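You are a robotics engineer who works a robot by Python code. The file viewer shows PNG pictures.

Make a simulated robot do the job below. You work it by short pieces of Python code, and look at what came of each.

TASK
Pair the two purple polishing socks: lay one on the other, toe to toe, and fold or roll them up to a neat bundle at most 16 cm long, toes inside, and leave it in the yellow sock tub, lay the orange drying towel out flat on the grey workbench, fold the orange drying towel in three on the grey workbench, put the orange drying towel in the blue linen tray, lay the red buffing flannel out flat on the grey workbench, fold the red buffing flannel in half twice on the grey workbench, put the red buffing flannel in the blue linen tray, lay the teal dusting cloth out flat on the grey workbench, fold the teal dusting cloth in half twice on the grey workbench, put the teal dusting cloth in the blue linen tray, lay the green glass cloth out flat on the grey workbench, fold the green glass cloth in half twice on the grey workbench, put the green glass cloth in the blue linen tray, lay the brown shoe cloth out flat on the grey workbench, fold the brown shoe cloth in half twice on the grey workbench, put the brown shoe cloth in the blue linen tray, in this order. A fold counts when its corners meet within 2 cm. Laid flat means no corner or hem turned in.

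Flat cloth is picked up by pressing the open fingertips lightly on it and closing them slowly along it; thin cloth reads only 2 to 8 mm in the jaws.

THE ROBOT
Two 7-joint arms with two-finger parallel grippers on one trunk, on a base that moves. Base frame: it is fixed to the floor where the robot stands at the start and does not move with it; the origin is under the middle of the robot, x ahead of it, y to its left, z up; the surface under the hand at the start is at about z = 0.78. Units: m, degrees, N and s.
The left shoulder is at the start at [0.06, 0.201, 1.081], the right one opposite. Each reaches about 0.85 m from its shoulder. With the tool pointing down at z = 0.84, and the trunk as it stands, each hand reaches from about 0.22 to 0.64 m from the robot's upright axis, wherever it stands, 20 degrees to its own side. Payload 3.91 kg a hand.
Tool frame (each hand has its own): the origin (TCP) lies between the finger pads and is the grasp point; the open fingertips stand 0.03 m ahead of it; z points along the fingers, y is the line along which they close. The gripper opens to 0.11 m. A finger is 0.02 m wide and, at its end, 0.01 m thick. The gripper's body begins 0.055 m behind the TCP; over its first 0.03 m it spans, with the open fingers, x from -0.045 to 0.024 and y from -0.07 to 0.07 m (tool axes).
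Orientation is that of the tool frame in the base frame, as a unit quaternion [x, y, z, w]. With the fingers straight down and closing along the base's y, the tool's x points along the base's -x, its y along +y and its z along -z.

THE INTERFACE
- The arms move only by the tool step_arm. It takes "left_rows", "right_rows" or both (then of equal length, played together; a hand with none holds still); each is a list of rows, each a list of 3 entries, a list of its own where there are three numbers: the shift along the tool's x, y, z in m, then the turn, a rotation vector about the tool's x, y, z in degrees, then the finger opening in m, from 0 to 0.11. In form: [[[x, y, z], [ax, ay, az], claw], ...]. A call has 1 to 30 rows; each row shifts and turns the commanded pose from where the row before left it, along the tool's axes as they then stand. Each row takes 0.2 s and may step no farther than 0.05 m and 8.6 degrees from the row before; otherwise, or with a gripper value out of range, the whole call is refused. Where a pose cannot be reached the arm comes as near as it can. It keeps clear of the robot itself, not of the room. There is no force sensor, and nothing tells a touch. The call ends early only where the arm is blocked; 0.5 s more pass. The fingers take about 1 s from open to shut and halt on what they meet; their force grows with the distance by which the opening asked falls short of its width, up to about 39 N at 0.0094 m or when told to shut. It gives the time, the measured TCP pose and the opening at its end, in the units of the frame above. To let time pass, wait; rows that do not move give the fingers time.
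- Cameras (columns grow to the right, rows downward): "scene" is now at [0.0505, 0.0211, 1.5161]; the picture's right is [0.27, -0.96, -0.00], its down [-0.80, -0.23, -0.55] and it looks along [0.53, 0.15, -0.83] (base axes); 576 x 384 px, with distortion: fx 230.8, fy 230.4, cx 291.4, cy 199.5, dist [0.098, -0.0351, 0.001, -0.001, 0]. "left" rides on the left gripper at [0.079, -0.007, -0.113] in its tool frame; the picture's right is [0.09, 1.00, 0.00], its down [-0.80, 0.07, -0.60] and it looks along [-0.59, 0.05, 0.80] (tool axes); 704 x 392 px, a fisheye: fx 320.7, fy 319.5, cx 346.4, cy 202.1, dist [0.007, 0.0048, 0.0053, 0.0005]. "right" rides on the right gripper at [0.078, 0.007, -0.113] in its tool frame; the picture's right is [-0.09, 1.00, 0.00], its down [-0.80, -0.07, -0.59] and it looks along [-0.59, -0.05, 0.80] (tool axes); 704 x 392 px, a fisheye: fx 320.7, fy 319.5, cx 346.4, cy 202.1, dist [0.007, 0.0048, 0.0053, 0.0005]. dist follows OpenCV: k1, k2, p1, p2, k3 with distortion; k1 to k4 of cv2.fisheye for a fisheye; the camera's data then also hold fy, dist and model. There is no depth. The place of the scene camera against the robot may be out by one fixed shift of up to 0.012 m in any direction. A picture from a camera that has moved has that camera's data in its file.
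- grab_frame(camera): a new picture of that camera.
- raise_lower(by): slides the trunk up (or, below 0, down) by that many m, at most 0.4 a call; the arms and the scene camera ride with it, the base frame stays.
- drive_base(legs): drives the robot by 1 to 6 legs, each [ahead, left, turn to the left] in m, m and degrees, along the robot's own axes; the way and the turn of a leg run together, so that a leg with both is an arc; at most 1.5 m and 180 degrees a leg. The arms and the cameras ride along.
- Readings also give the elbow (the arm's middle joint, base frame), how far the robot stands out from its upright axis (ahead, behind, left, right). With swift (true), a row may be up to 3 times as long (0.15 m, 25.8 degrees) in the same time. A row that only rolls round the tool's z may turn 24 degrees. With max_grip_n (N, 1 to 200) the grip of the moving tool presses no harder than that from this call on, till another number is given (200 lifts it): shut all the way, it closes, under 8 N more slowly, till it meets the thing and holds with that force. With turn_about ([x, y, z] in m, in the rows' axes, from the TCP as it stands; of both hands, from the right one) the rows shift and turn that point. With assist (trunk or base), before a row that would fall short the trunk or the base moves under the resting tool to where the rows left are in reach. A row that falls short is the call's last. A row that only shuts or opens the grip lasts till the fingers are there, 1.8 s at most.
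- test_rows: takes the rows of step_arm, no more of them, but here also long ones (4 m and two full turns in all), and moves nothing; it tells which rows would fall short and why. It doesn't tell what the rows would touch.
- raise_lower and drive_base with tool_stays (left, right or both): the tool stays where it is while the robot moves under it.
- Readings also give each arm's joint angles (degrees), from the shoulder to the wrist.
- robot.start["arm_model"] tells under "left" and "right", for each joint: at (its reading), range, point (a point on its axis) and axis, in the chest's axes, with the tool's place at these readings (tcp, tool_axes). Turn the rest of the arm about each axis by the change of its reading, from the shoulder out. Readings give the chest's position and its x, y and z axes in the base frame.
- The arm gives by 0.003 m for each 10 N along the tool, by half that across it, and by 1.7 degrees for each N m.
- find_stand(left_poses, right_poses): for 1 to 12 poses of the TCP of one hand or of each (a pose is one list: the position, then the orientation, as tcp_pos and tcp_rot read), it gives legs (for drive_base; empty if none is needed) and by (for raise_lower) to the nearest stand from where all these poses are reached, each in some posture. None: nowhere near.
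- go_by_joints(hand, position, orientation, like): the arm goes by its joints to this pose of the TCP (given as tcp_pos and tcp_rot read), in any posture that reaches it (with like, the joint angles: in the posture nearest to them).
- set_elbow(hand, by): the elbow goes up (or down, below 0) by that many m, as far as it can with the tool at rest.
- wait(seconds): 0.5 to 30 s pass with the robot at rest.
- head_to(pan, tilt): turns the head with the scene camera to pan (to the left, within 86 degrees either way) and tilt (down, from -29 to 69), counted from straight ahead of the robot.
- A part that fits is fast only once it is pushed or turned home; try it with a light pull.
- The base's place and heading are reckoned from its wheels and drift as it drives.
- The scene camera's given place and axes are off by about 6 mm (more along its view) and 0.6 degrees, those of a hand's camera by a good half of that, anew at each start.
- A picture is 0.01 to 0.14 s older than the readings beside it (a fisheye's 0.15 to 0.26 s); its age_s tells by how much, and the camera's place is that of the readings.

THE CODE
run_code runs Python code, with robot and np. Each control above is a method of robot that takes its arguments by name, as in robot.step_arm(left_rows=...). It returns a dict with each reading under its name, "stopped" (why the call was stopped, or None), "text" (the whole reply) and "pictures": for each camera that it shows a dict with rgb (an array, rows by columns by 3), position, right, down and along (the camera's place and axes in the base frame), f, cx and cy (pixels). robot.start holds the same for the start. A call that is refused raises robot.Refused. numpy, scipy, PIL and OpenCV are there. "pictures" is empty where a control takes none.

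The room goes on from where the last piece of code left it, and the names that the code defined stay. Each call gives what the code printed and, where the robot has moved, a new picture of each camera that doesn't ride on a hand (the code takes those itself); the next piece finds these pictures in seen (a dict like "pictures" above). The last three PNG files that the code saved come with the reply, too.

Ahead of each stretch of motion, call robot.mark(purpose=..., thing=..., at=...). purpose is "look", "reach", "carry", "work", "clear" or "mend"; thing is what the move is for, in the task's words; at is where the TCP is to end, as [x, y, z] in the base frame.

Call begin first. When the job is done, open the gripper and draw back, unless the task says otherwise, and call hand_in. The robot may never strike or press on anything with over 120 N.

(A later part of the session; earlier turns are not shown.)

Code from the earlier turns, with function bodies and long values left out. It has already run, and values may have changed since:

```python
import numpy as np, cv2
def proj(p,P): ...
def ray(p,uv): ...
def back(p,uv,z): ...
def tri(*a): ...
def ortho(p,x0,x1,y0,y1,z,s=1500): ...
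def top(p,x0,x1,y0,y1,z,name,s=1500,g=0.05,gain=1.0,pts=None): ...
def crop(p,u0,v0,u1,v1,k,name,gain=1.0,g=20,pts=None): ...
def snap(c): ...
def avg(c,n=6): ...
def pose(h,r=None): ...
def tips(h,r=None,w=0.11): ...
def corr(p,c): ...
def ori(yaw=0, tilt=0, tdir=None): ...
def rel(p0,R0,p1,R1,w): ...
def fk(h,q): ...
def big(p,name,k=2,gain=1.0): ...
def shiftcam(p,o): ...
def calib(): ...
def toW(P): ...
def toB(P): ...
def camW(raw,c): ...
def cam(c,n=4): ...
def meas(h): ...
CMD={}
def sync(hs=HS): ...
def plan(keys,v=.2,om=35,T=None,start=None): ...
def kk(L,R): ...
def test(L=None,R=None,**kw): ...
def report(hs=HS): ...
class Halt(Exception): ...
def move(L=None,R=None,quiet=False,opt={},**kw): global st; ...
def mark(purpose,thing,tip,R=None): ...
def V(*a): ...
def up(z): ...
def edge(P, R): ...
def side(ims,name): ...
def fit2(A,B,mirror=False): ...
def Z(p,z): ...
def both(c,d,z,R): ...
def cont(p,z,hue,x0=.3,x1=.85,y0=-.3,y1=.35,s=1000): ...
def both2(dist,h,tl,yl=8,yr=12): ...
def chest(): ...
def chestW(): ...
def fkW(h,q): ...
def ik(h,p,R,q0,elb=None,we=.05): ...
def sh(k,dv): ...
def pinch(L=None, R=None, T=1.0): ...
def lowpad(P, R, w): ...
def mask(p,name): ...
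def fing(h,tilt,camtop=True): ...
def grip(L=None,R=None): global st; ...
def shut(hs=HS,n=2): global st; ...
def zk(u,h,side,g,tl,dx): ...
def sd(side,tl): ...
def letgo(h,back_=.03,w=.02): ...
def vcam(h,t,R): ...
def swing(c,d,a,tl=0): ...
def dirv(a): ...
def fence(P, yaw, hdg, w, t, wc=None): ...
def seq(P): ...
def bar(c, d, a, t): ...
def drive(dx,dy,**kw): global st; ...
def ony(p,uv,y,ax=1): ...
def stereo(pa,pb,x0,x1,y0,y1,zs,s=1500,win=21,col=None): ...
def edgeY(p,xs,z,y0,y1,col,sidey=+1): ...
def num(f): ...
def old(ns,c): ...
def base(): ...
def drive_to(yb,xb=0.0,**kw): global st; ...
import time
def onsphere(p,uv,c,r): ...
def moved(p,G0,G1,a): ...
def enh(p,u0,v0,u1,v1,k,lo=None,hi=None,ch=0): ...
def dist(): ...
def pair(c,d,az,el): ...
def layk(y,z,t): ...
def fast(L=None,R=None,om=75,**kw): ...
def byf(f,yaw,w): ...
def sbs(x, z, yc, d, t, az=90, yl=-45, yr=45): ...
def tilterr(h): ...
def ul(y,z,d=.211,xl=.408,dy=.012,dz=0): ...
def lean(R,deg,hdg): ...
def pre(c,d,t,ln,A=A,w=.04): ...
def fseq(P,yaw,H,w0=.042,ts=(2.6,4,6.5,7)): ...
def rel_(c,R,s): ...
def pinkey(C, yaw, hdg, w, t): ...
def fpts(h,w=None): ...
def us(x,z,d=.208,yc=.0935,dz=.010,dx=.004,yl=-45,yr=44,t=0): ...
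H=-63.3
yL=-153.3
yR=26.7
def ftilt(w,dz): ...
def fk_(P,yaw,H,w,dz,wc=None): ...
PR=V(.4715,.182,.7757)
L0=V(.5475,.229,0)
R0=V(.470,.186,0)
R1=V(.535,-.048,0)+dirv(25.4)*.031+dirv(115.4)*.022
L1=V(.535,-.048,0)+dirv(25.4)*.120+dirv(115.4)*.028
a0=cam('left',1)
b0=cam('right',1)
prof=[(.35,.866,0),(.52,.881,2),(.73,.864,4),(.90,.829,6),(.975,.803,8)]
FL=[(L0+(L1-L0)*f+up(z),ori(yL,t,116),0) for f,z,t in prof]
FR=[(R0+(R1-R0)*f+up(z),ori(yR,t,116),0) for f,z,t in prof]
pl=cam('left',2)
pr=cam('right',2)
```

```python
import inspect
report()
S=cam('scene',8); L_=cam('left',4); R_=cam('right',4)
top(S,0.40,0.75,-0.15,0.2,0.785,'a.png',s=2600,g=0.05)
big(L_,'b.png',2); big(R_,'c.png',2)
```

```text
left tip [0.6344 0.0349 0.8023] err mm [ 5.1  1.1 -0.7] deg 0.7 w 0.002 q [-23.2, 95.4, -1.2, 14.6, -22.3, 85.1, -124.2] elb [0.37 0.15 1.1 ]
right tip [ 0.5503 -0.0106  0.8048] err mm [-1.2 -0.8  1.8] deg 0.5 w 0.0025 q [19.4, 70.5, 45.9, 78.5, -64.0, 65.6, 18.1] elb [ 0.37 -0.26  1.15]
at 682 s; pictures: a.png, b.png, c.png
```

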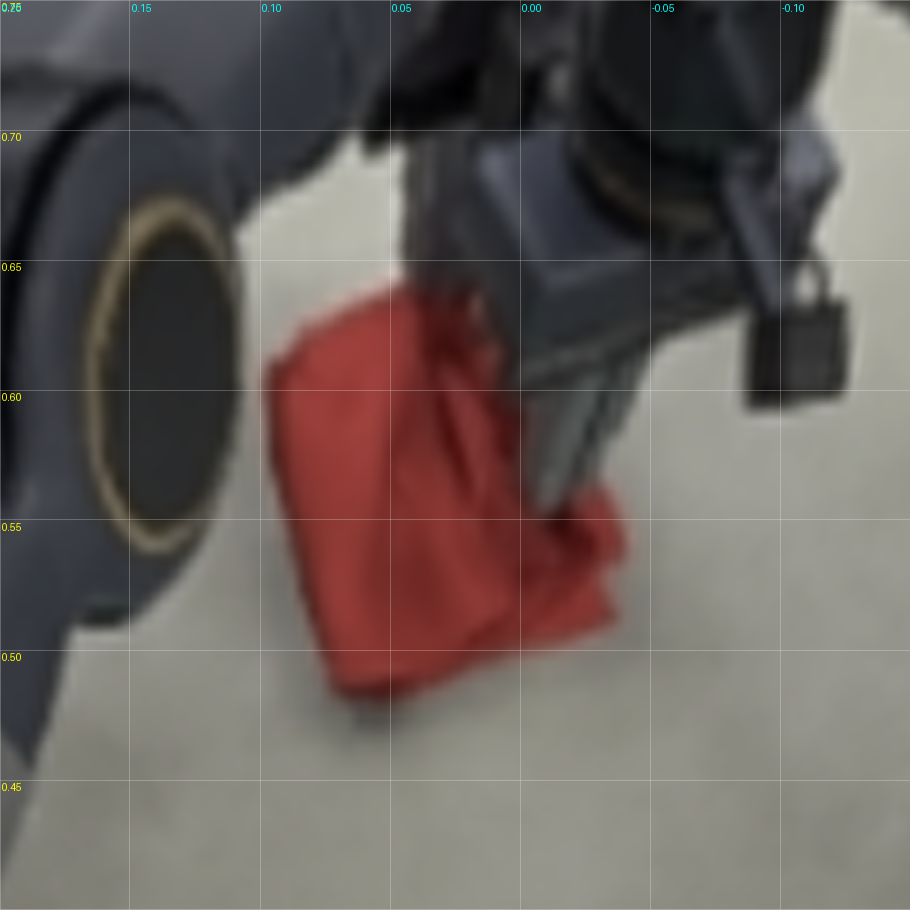

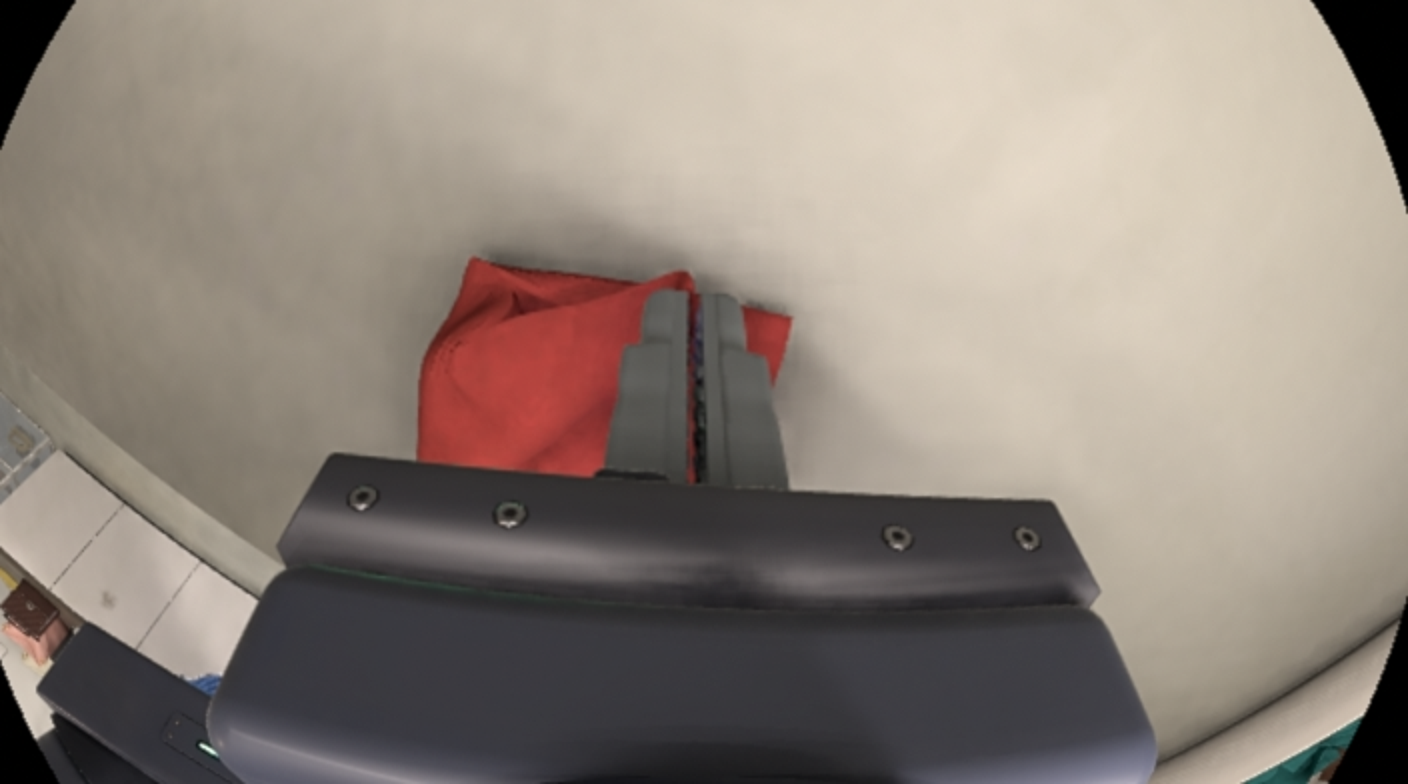

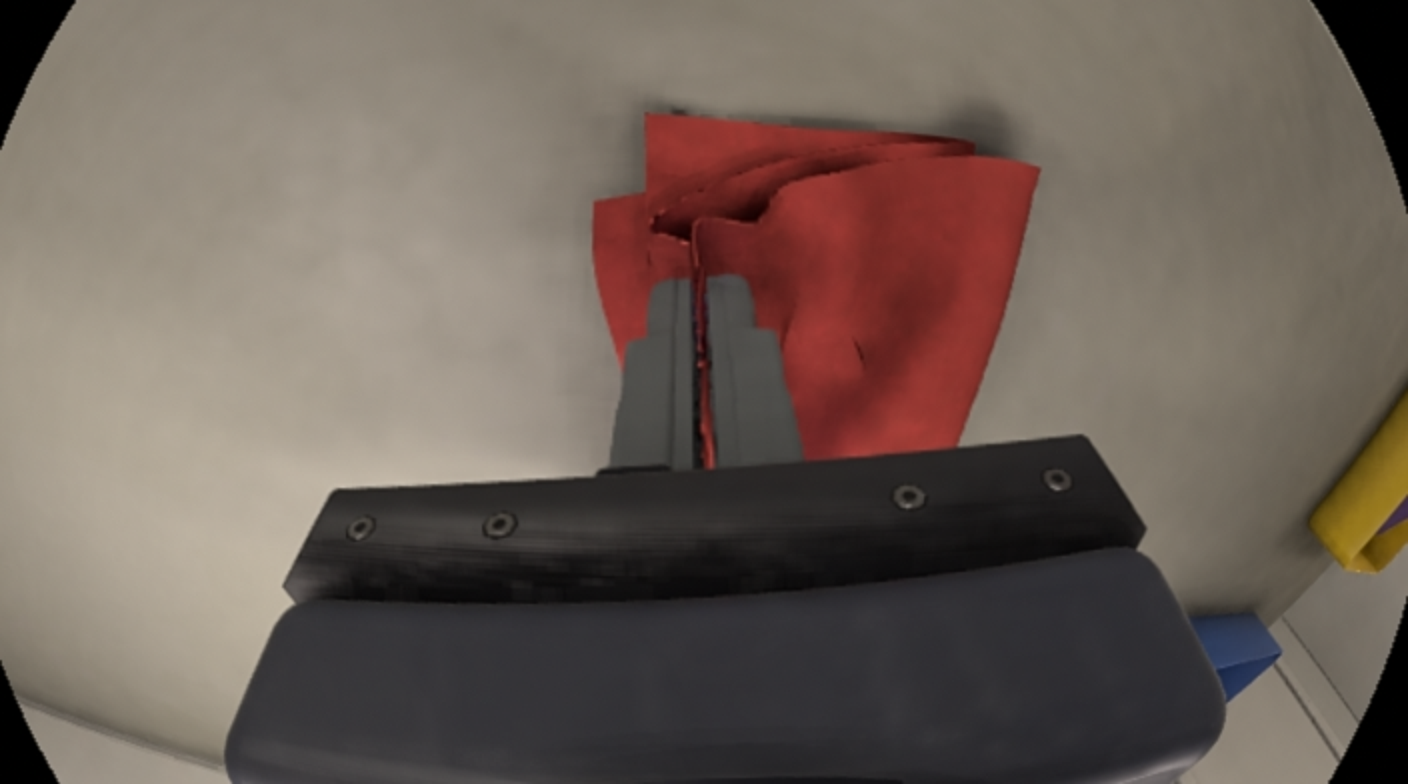

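```python
crop(R_,280,40,540,240,5,'a.png',gain=1.6,g=0)
crop(L_,190,110,420,250,6,'b.png',gain=1.4,g=0)
top(S,0.35,0.88,-0.88,-0.38,0.79,'c.png',s=2000,g=0.05,gain=1.3)
```

```text
at 682 s; pictures: a.png, b.png, c.png
```

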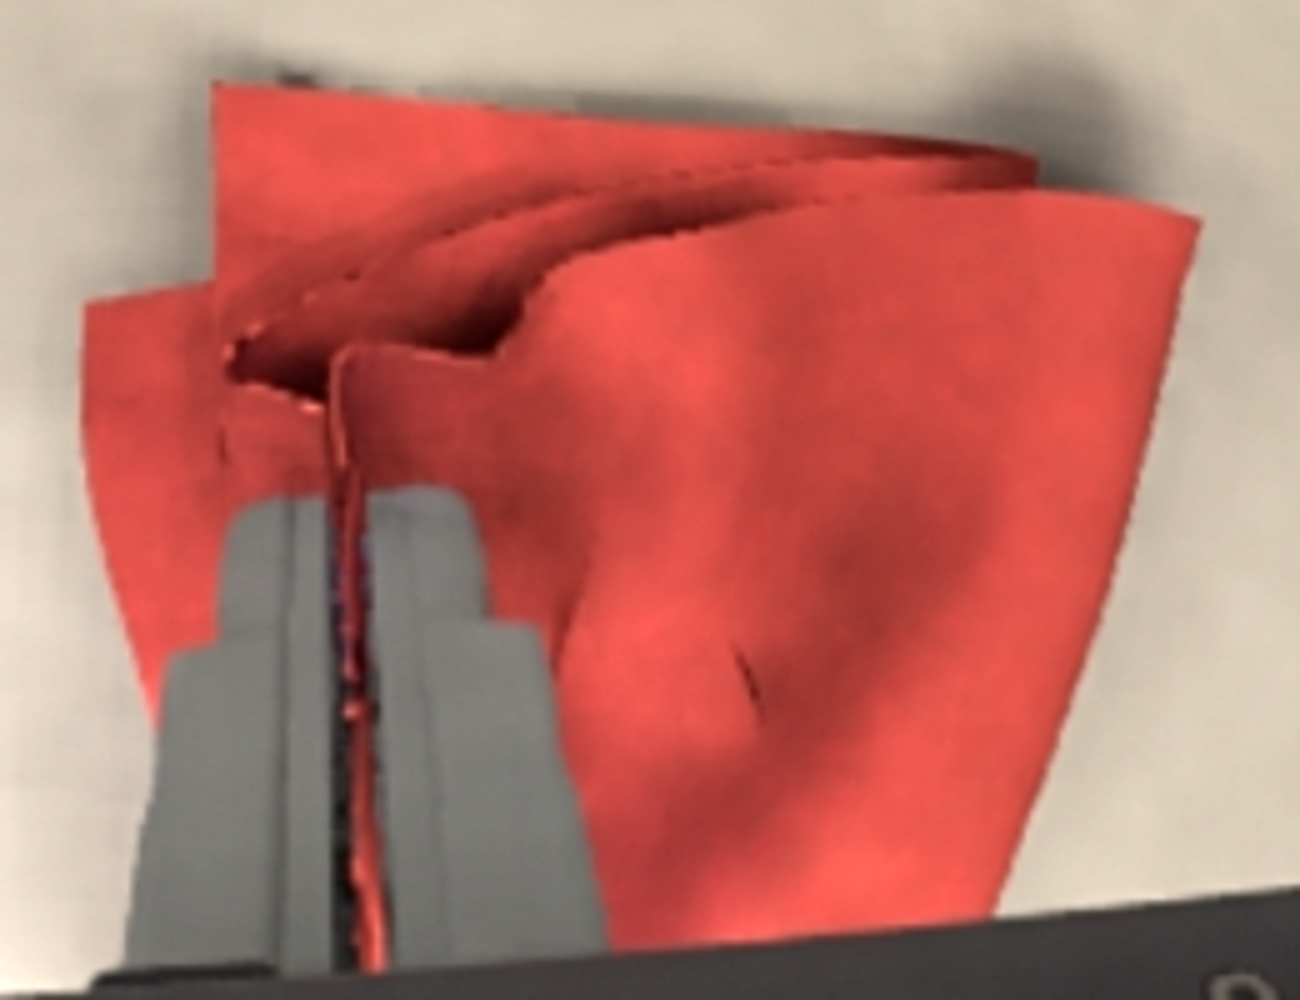

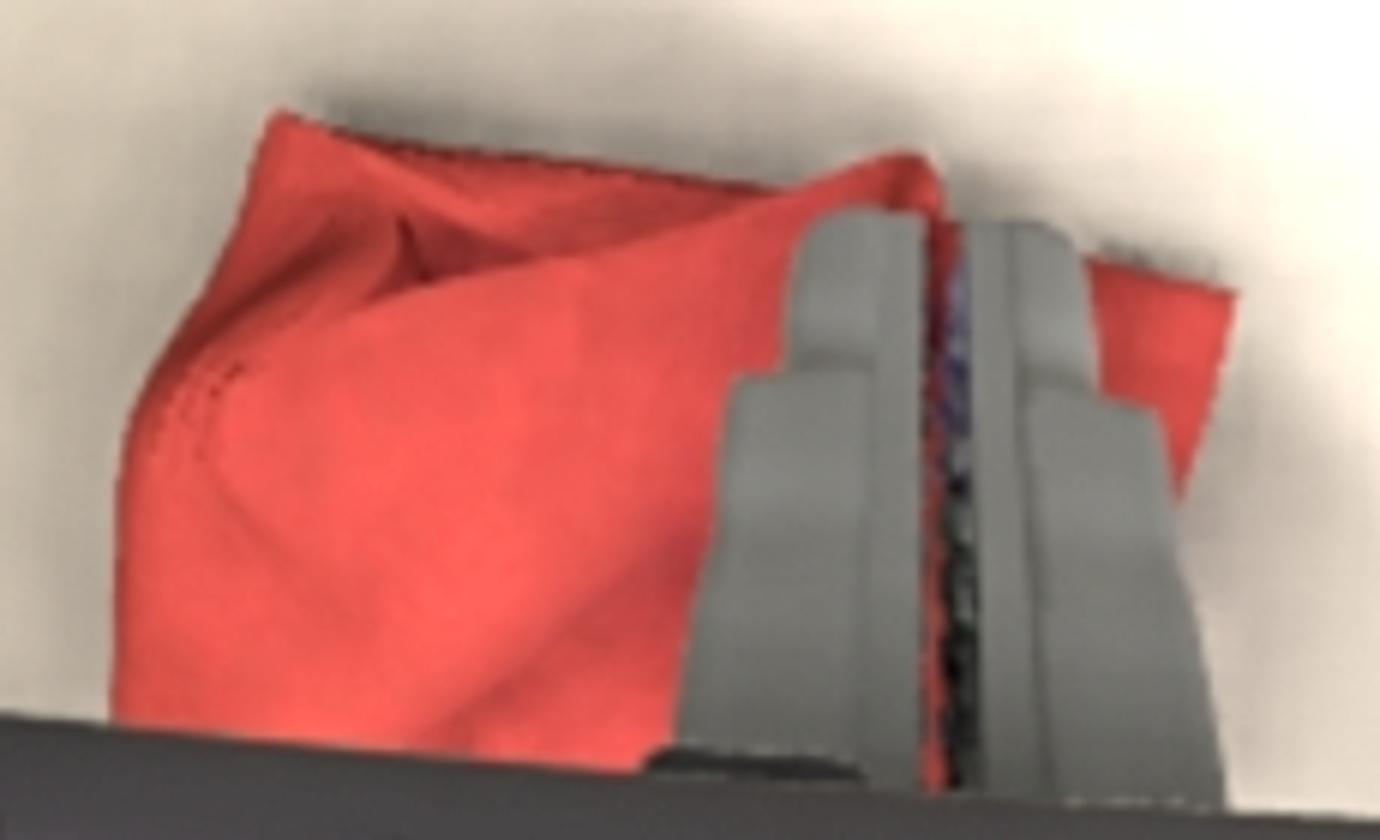

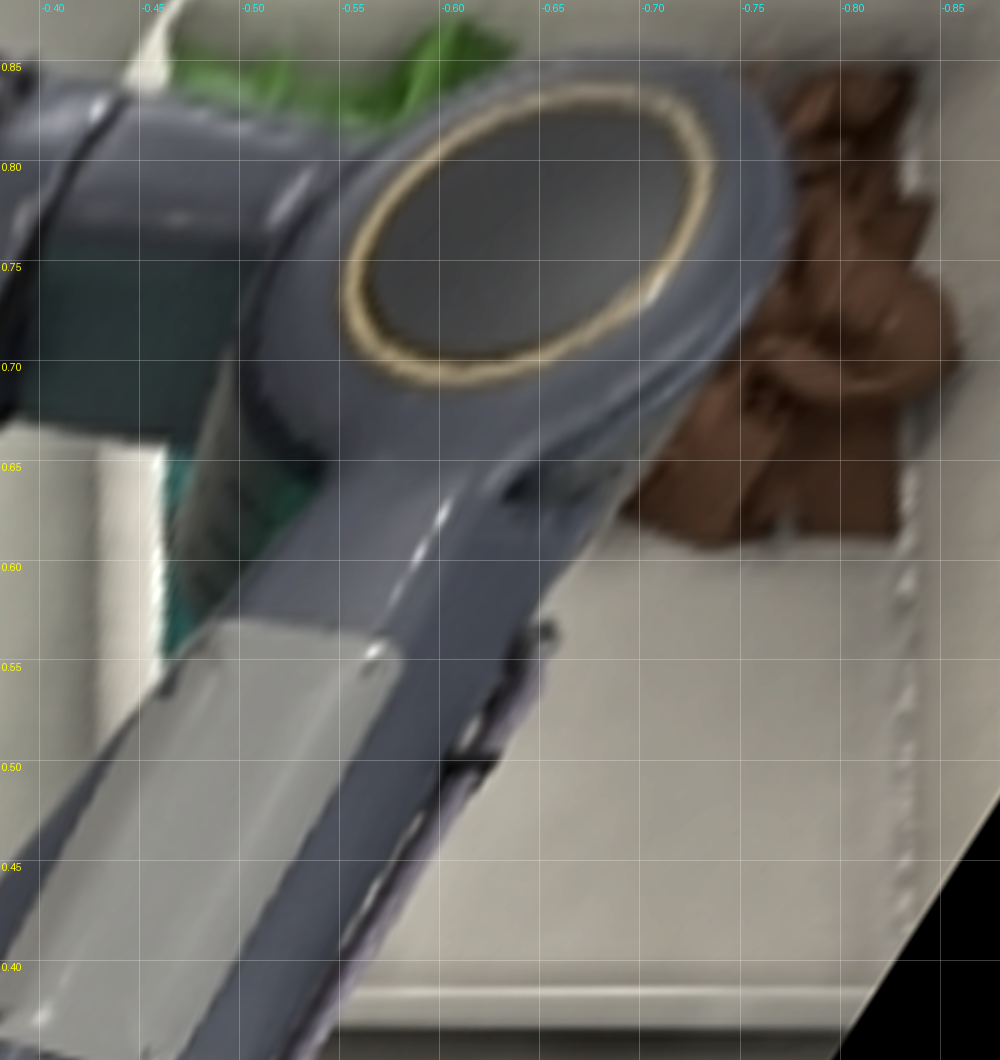

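```python
AH=115.5; ua=dirv(AH); ub=dirv(AH-90)
def ab(a,b,z): return ua*a+ub*b+up(z)
def toab(p): return np.round([np.dot(Z(p,0),ua),np.dot(Z(p,0),ub),p[2]],4)
print(toab(CMD['left'][0]),toab(CMD['right'][0]))
aL,bL,_=toab(CMD['left'][0]); aR,bR,_=toab(CMD['right'][0])
path=[(-.215,.85,8,.2),(-.17,.884,4,.45),(-.12,.889,0,.7),(-.062,.866,-6,.9),(-.024,.818,-10,1)]
KL=[(ab(a,bL-.008*f,z),ori(-154,t,AH),0) for a,z,t,f in path]
KR=[(ab(a,bR-.008*f,z),ori(26,t,AH),0) for a,z,t,f in path]
if test(KL,KR,v=.12):
    mark('mend','red buffing flannel',KR[-1][0],KR[-1][1])
    move(KL,KR,v=.12)
    S=cam('scene',6); L_=cam('left',3); R_=cam('right',3)
    top(S,0.38,0.73,-0.12,0.28,0.785,'a.png',s=2400,g=0.05)
    big(L_,'b.png',2); big(R_,'c.png',2)
```

```text
[-0.2404  0.5825  0.803 ] [-0.2463  0.4935  0.803 ]
test 14 every row is in reach
t 685.7 rows 14
left tip [0.5323 0.227  0.8179] err mm [ 3.4  1.3 -0.1] deg 0.6 w 0.002 q [-0.8, 50.5, 0.9, 92.8, -21.9, 34.5, -135.3] elb [0.32 0.36 1.29]
right tip [0.4481 0.1856 0.8193] err mm [-0.4 -1.8  1.3] deg 0.3 w 0.0025 q [-16.8, 76.6, 38.6, 80.3, -70.4, 72.4, 56.9] elb [ 0.38 -0.06  1.19]
at 686 s; pictures: scene, a.png, b.png, c.png
```

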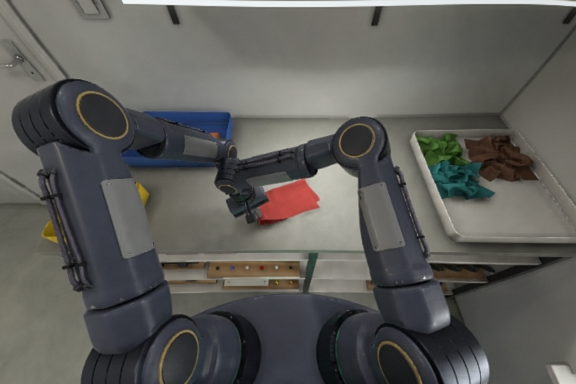

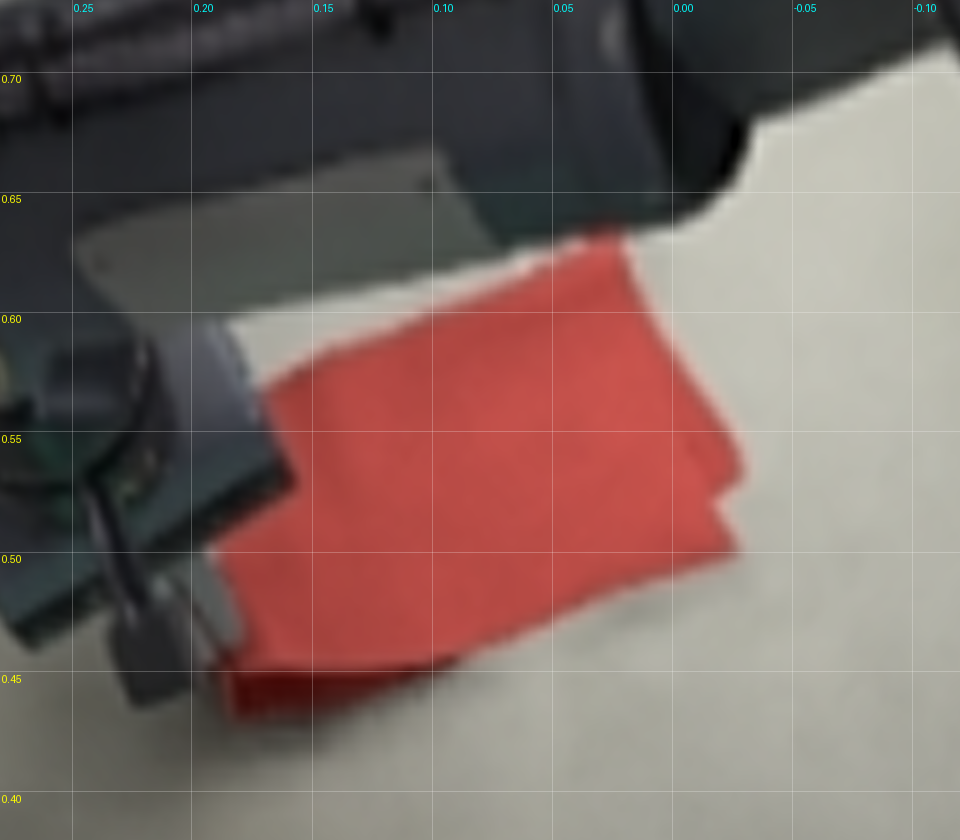

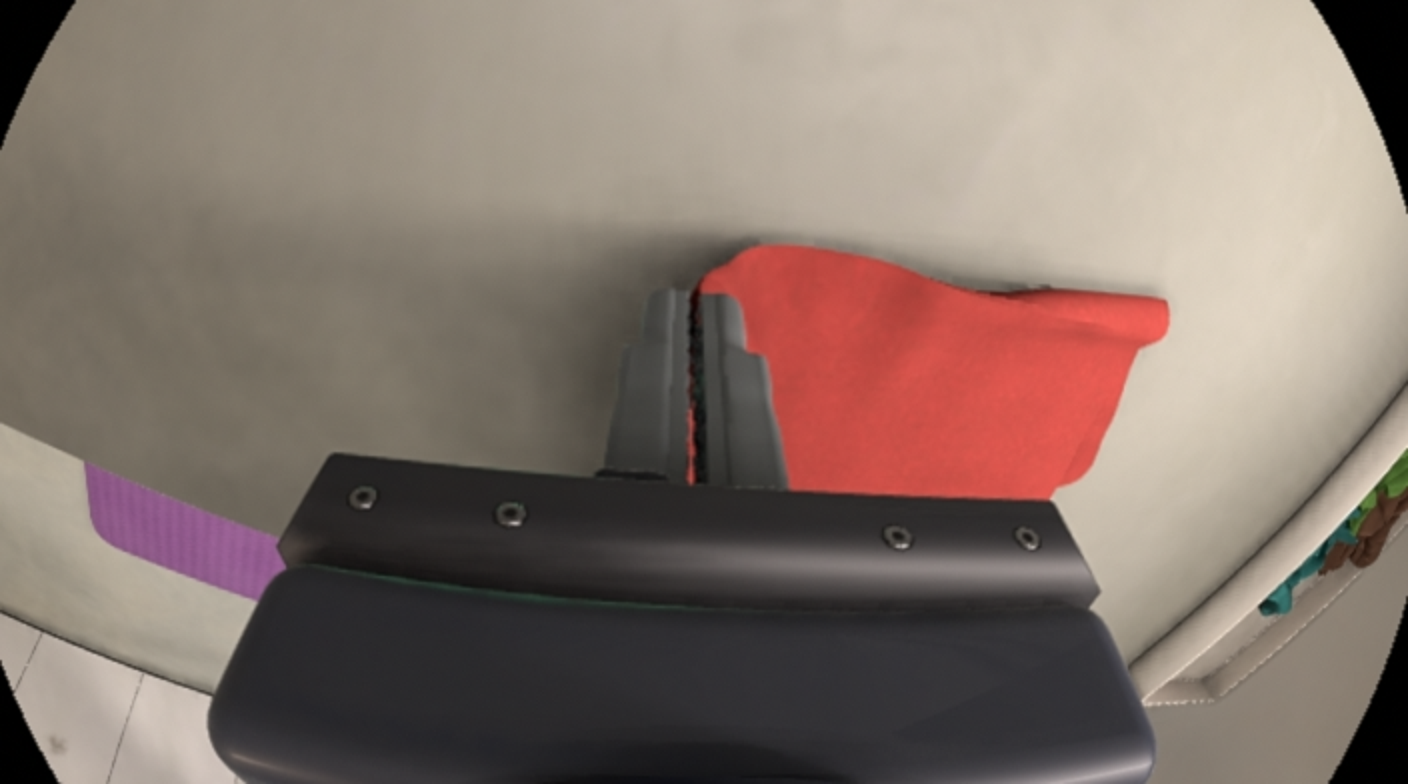

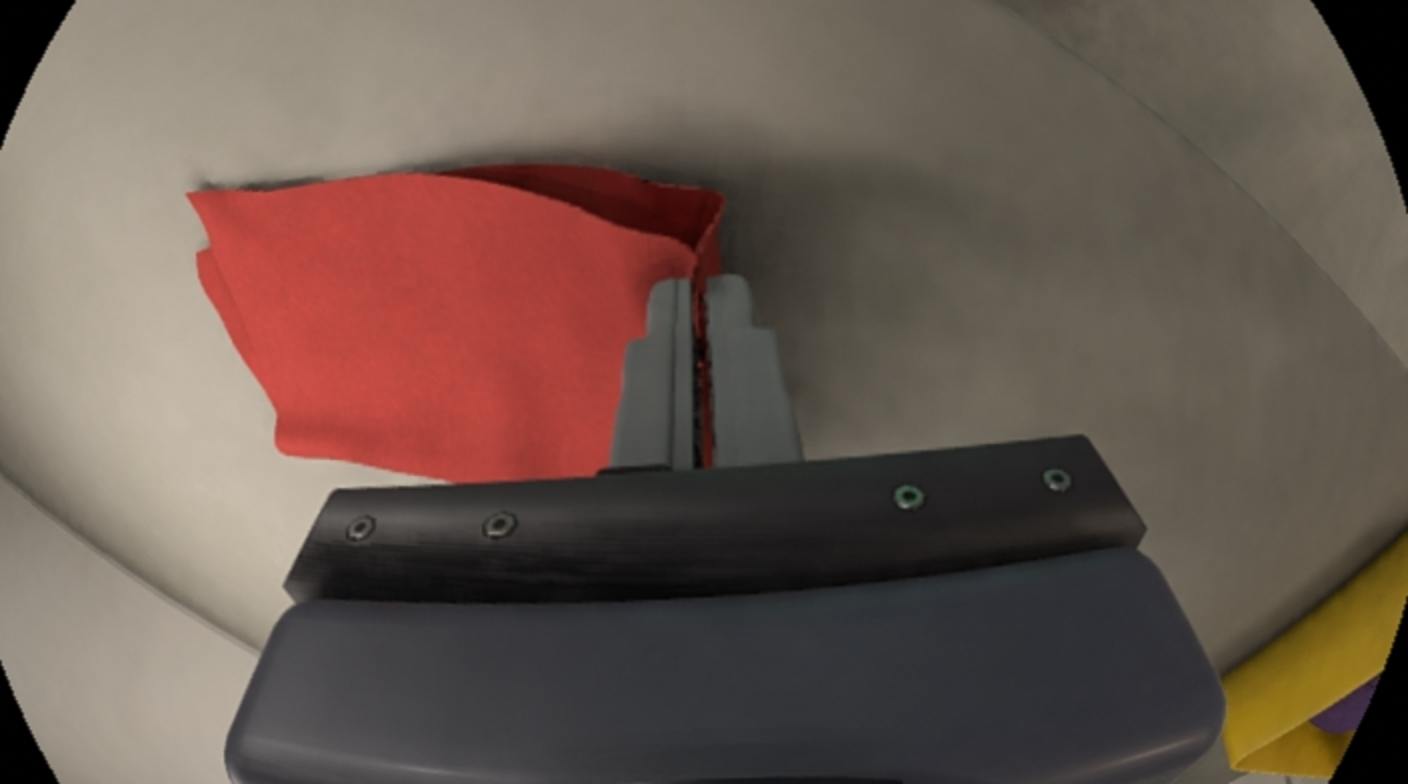

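```python
for n,uv in dict(top=(187/2,193/2),bot=(196/2,255/2),cr=(277/2,450/2)).items(): print(n,np.round(back(R_,uv,.782),4),toab(back(R_,uv,.782)))
_,bL,_=toab(CMD['left'][0]); _,bR,_=toab(CMD['right'][0])
KL=[(ab(-.004,bL,.794),ori(-154,-6,AH),0)]; KR=[(ab(-.004,bR,.794),ori(26,-6,AH),0)]
KL2=[(ab(.016,bL,.795),ori(-154,-3,AH),.044)]; KR2=[(ab(.016,bR,.795),ori(26,-3,AH),.044)]
KL3=[(ab(.024,bL,.85),ori(-154,0,AH),.044)]; KR3=[(ab(.024,bR,.85),ori(26,0,AH),.044)]
if test(KL+KL2+KL3,KR+KR2+KR3,v=.1):
    mark('mend','red buffing flannel',KR[-1][0],KR[-1][1])
    move(KL,KR,v=.08,quiet=True); move(KL2,KR2,T=.8,quiet=True); move(KL3,KR3,v=.12)
    S=cam('scene',6); L_=cam('left',3); R_=cam('right',3)
    top(S,0.38,0.73,-0.12,0.28,0.785,'a.png',s=2400,g=0.05)
    big(L_,'b.png',2); big(R_,'c.png',2)
```

```text
top [ 0.5035 -0.0331  0.782 ] [-0.2467  0.4402  0.782 ]
bot [ 0.5342 -0.0306  0.782 ] [-0.2576  0.469   0.782 ]
cr [0.6428 0.0097 0.782 ] [-0.268   0.5843  0.782 ]
test 7 every row is in reach
Traceback (most recent call last):
  File "code246", line 8, in <module>
    move(KL,KR,v=.08,quiet=True); move(KL2,KR2,T=.8,quiet=True); move(KL3,KR3,v=.12)
                                  ~~~~^^^^^^^^^^^^^^^^^^^^^^^^^
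TypeError: 'float' object is not iterable
at 687 s; pictures: scene
```

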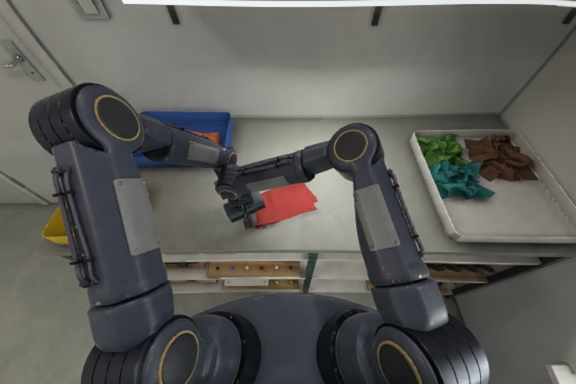

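```python
move(KL2,KR2,T=[.8],quiet=True); move(KL3,KR3,v=.12)
S=cam('scene',6); L_=cam('left',3); R_=cam('right',3)
top(S,0.38,0.73,-0.12,0.28,0.785,'a.png',s=2400,g=0.05)
big(L_,'b.png',2); big(R_,'c.png',2)
```

```text
t 690.0 rows 4
left tip [0.5106 0.2697 0.8518] err mm [2.4 0.7 1.8] deg 0.6 w 0.0434 q [-5.8, 45.2, -5.0, 94.2, -24.4, 44.0, -133.2] elb [0.3  0.34 1.31]
right tip [0.426  0.2277 0.852 ] err mm [-1.9 -2.9  2. ] deg 0.5 w 0.0435 q [-15.9, 75.3, 44.7, 80.3, -65.8, 70.0, 56.0] elb [ 0.38 -0.06  1.19]
at 690 s; pictures: scene, a.png, b.png, c.png
```

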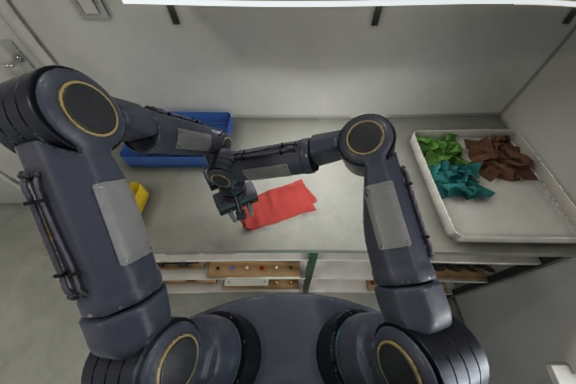

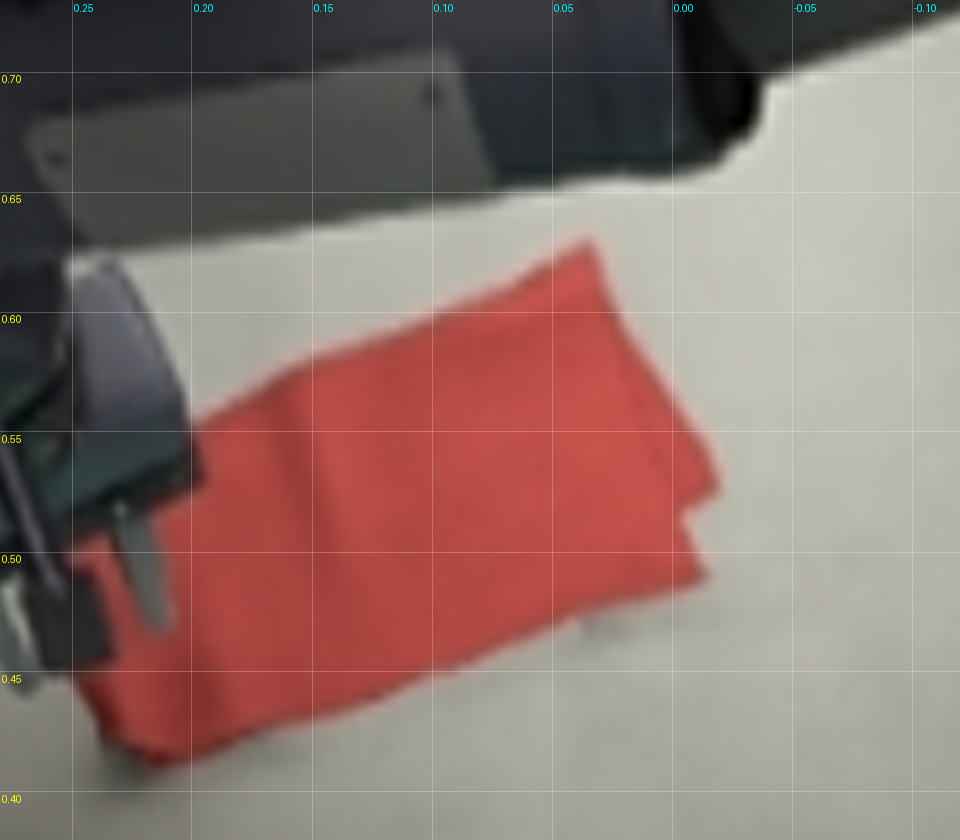

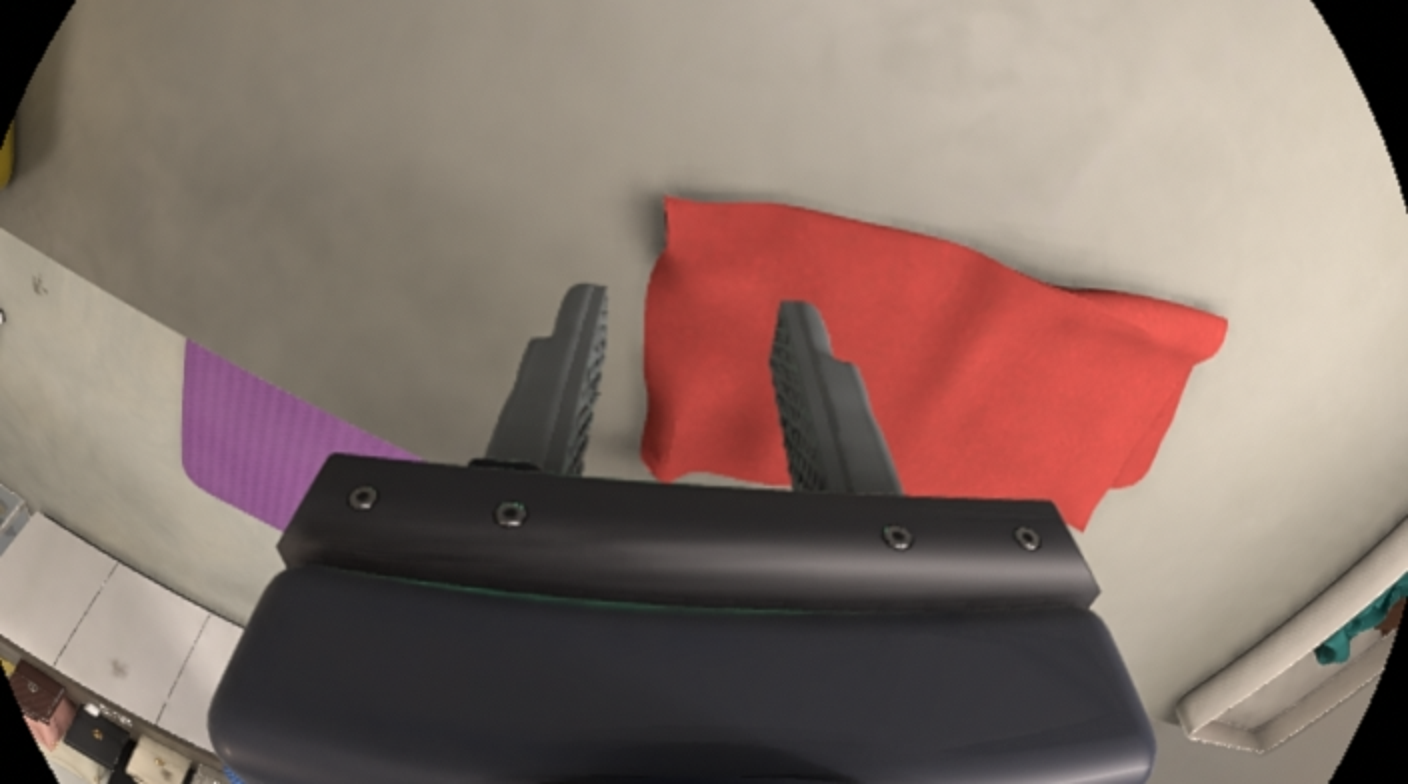

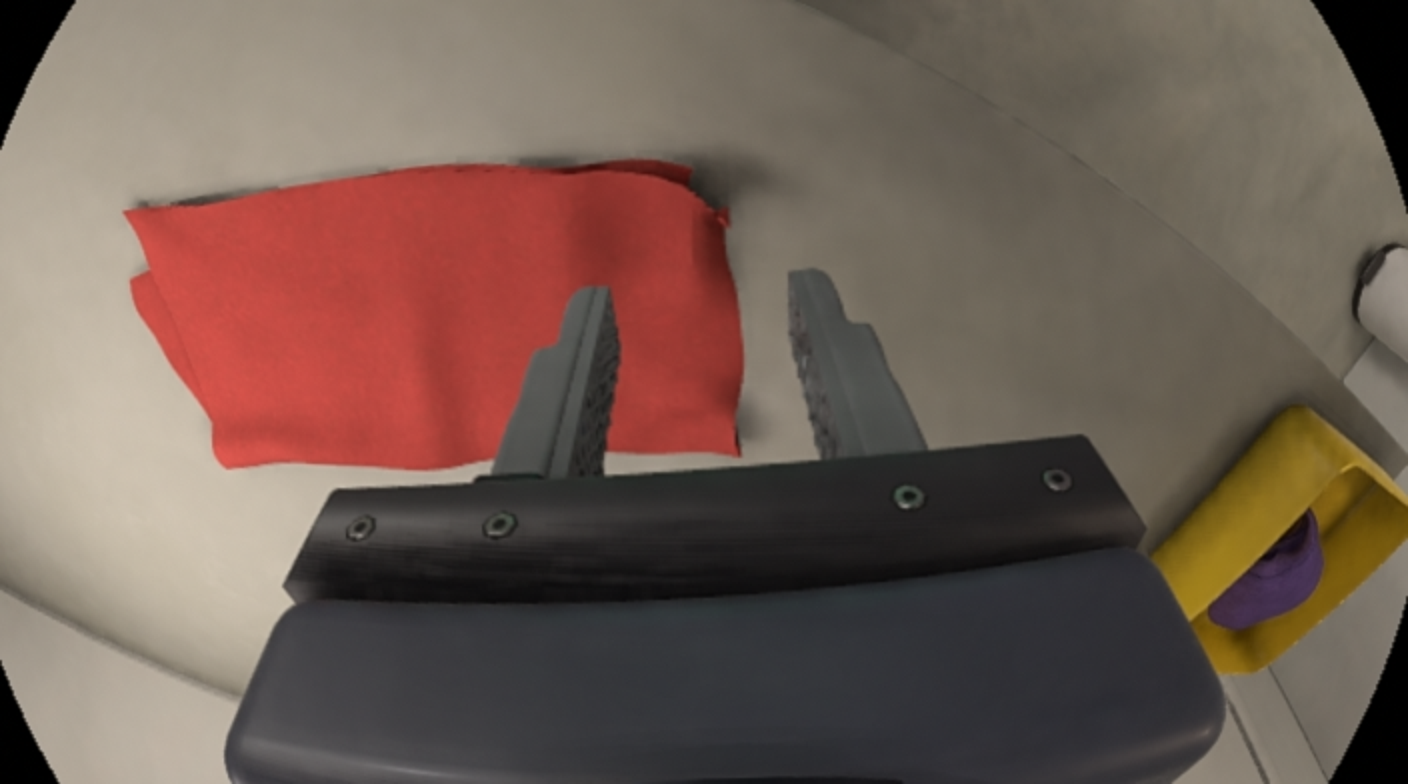

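```python
crop(R_,260,60,400,160,9,'a.png',gain=1.8,g=0)
crop(L_,300,80,420,260,6,'b.png',gain=1.4,g=0)
side([top(R_,0.38,0.68,-0.07,0.33,0.783,None,s=2200,g=0.05,gain=1.4),top(L_,0.38,0.68,-0.07,0.33,0.783,None,s=2200,g=0.05,gain=1.2)],'c.png')
```

```text
at 690 s; pictures: a.png, b.png, c.png
```

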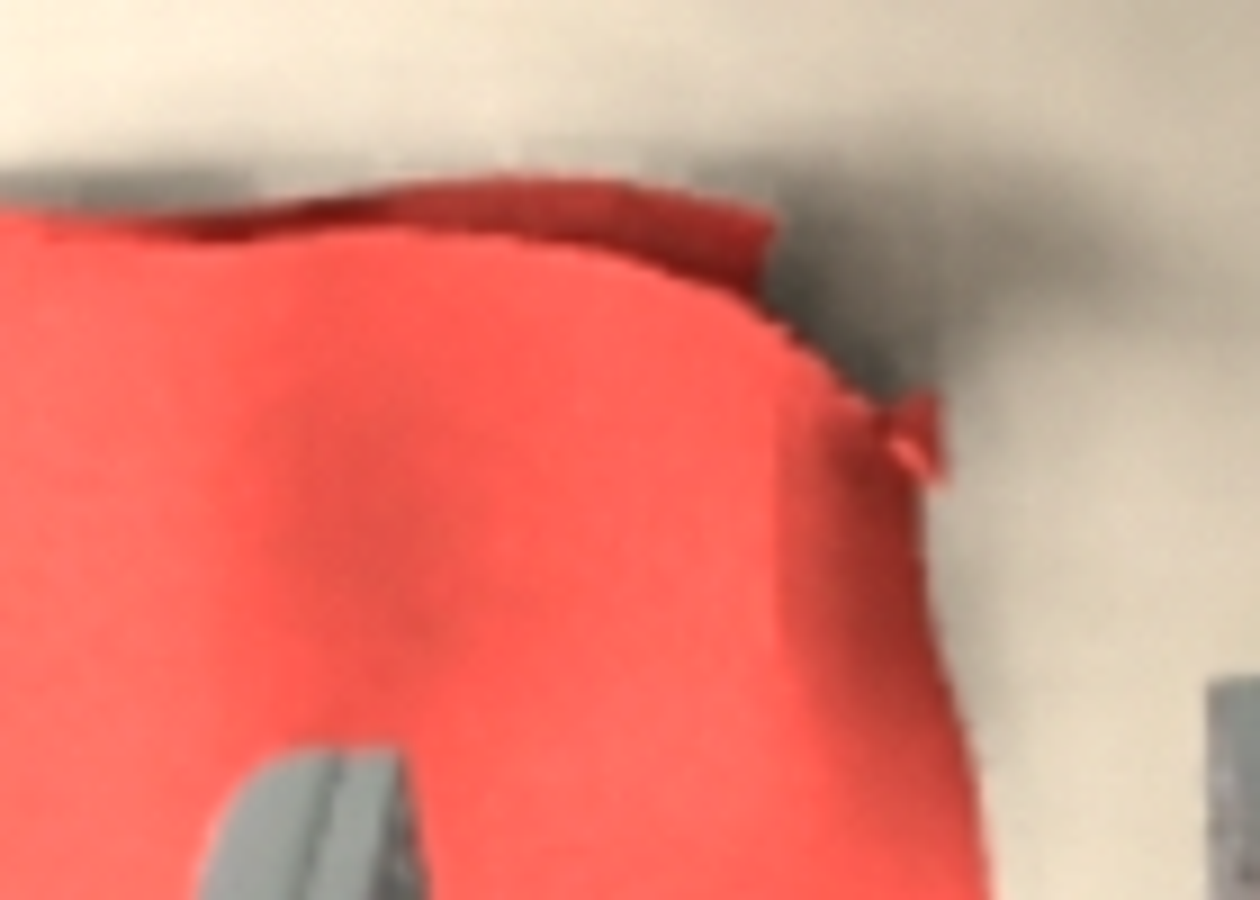

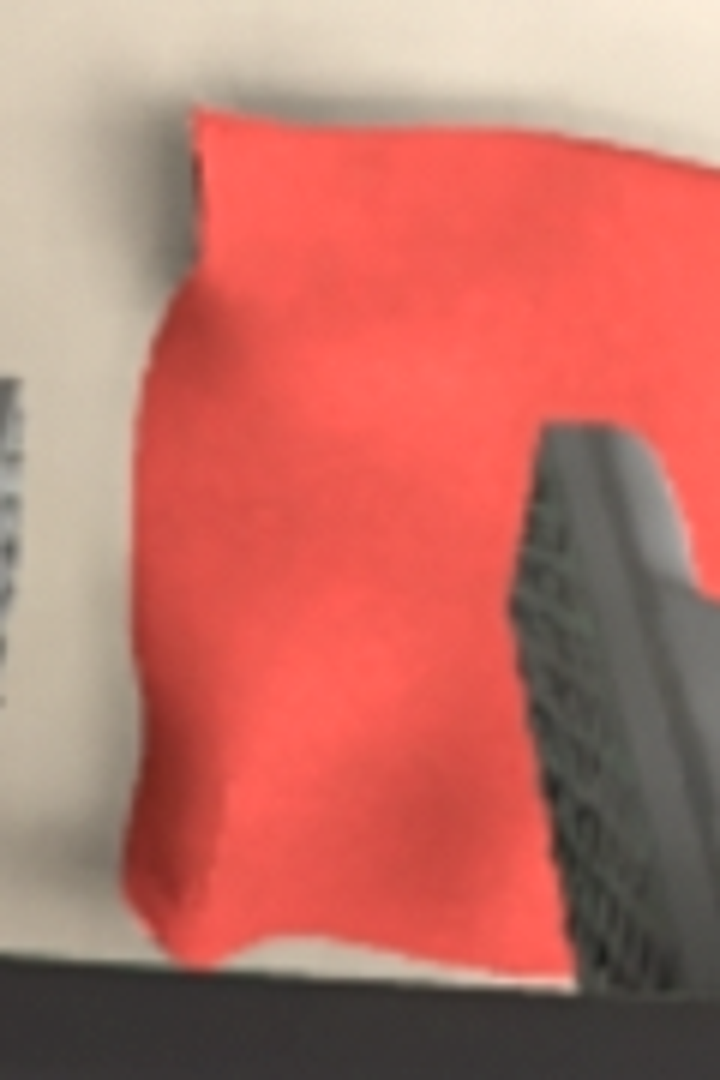

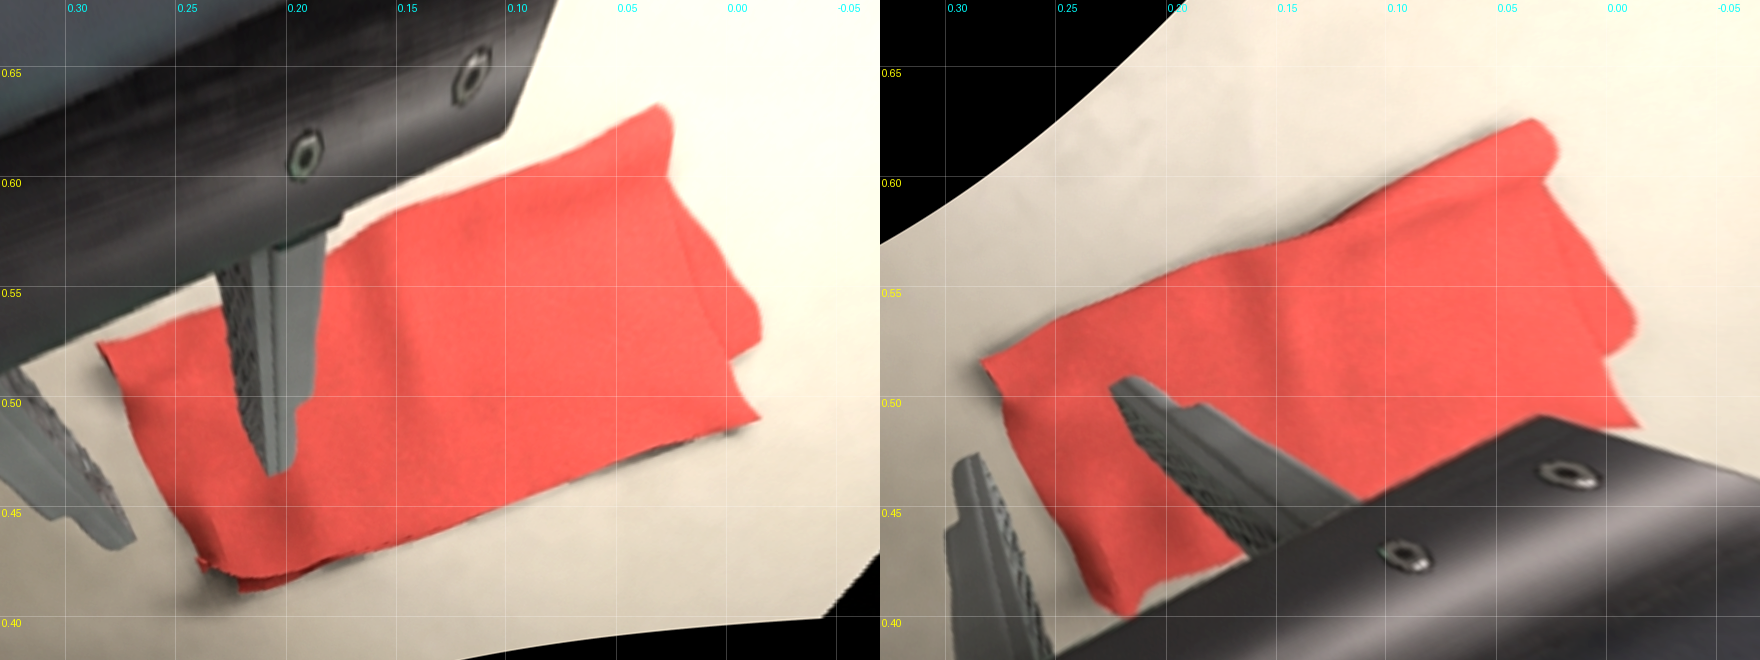

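```python
PT=V(.495,-.014,.7775)
k0=fence(PT,90,180,.037,0)
KR=[(V(.47,.10,.86),ori(60,0),.04),(k0[0]+up(.03),k0[1],.037)]
KL=[(V(.50,.28,.875),ori(-110,0),.045),(ab(-.02,.50,.86),ori(-64.5,0),.045)]
if test(KL,KR):
    mark('mend','red buffing flannel',KR[-1][0],KR[-1][1])
    fast(KL,KR,om=60)
    L_=cam('left',3); R_=cam('right',3)
    pts=[fence(PT,90,180,.037,0)[0]+V(dx,dy,0) for dx in(-.0255,-.0185,.0185,.0255) for dy in(-.01,.01)]
    side([top(R_,0.44,0.66,-0.07,0.10,0.781,None,s=4000,g=0.02,gain=1.4,pts=[Z(p,.781) for p in pts]),top(L_,0.38,0.60,0.12,0.32,0.783,None,s=4000,g=0.02,gain=1.2)],'a.png')
    big(L_,'b.png',2); big(R_,'c.png',2)
```

```text
test 14 every row is in reach
test 9 every row is in reach
t 693.0 rows 9
left tip [0.4646 0.1973 0.8616] err mm [4.7 0.1 1.6] deg 0.3 w 0.0445 q [-31.4, 46.5, -25.9, 102.7, -1.7, 38.1, -50.8] elb [0.27 0.24 1.34]
right tip [ 0.5125 -0.0158  0.8087] err mm [-1.  -1.8  1.2] deg 0.5 w 0.0363 q [20.6, 68.3, 48.6, 90.6, -75.5, 67.9, -31.2] elb [ 0.36 -0.26  1.16]
at 693 s; pictures: scene, a.png, b.png, c.png
```

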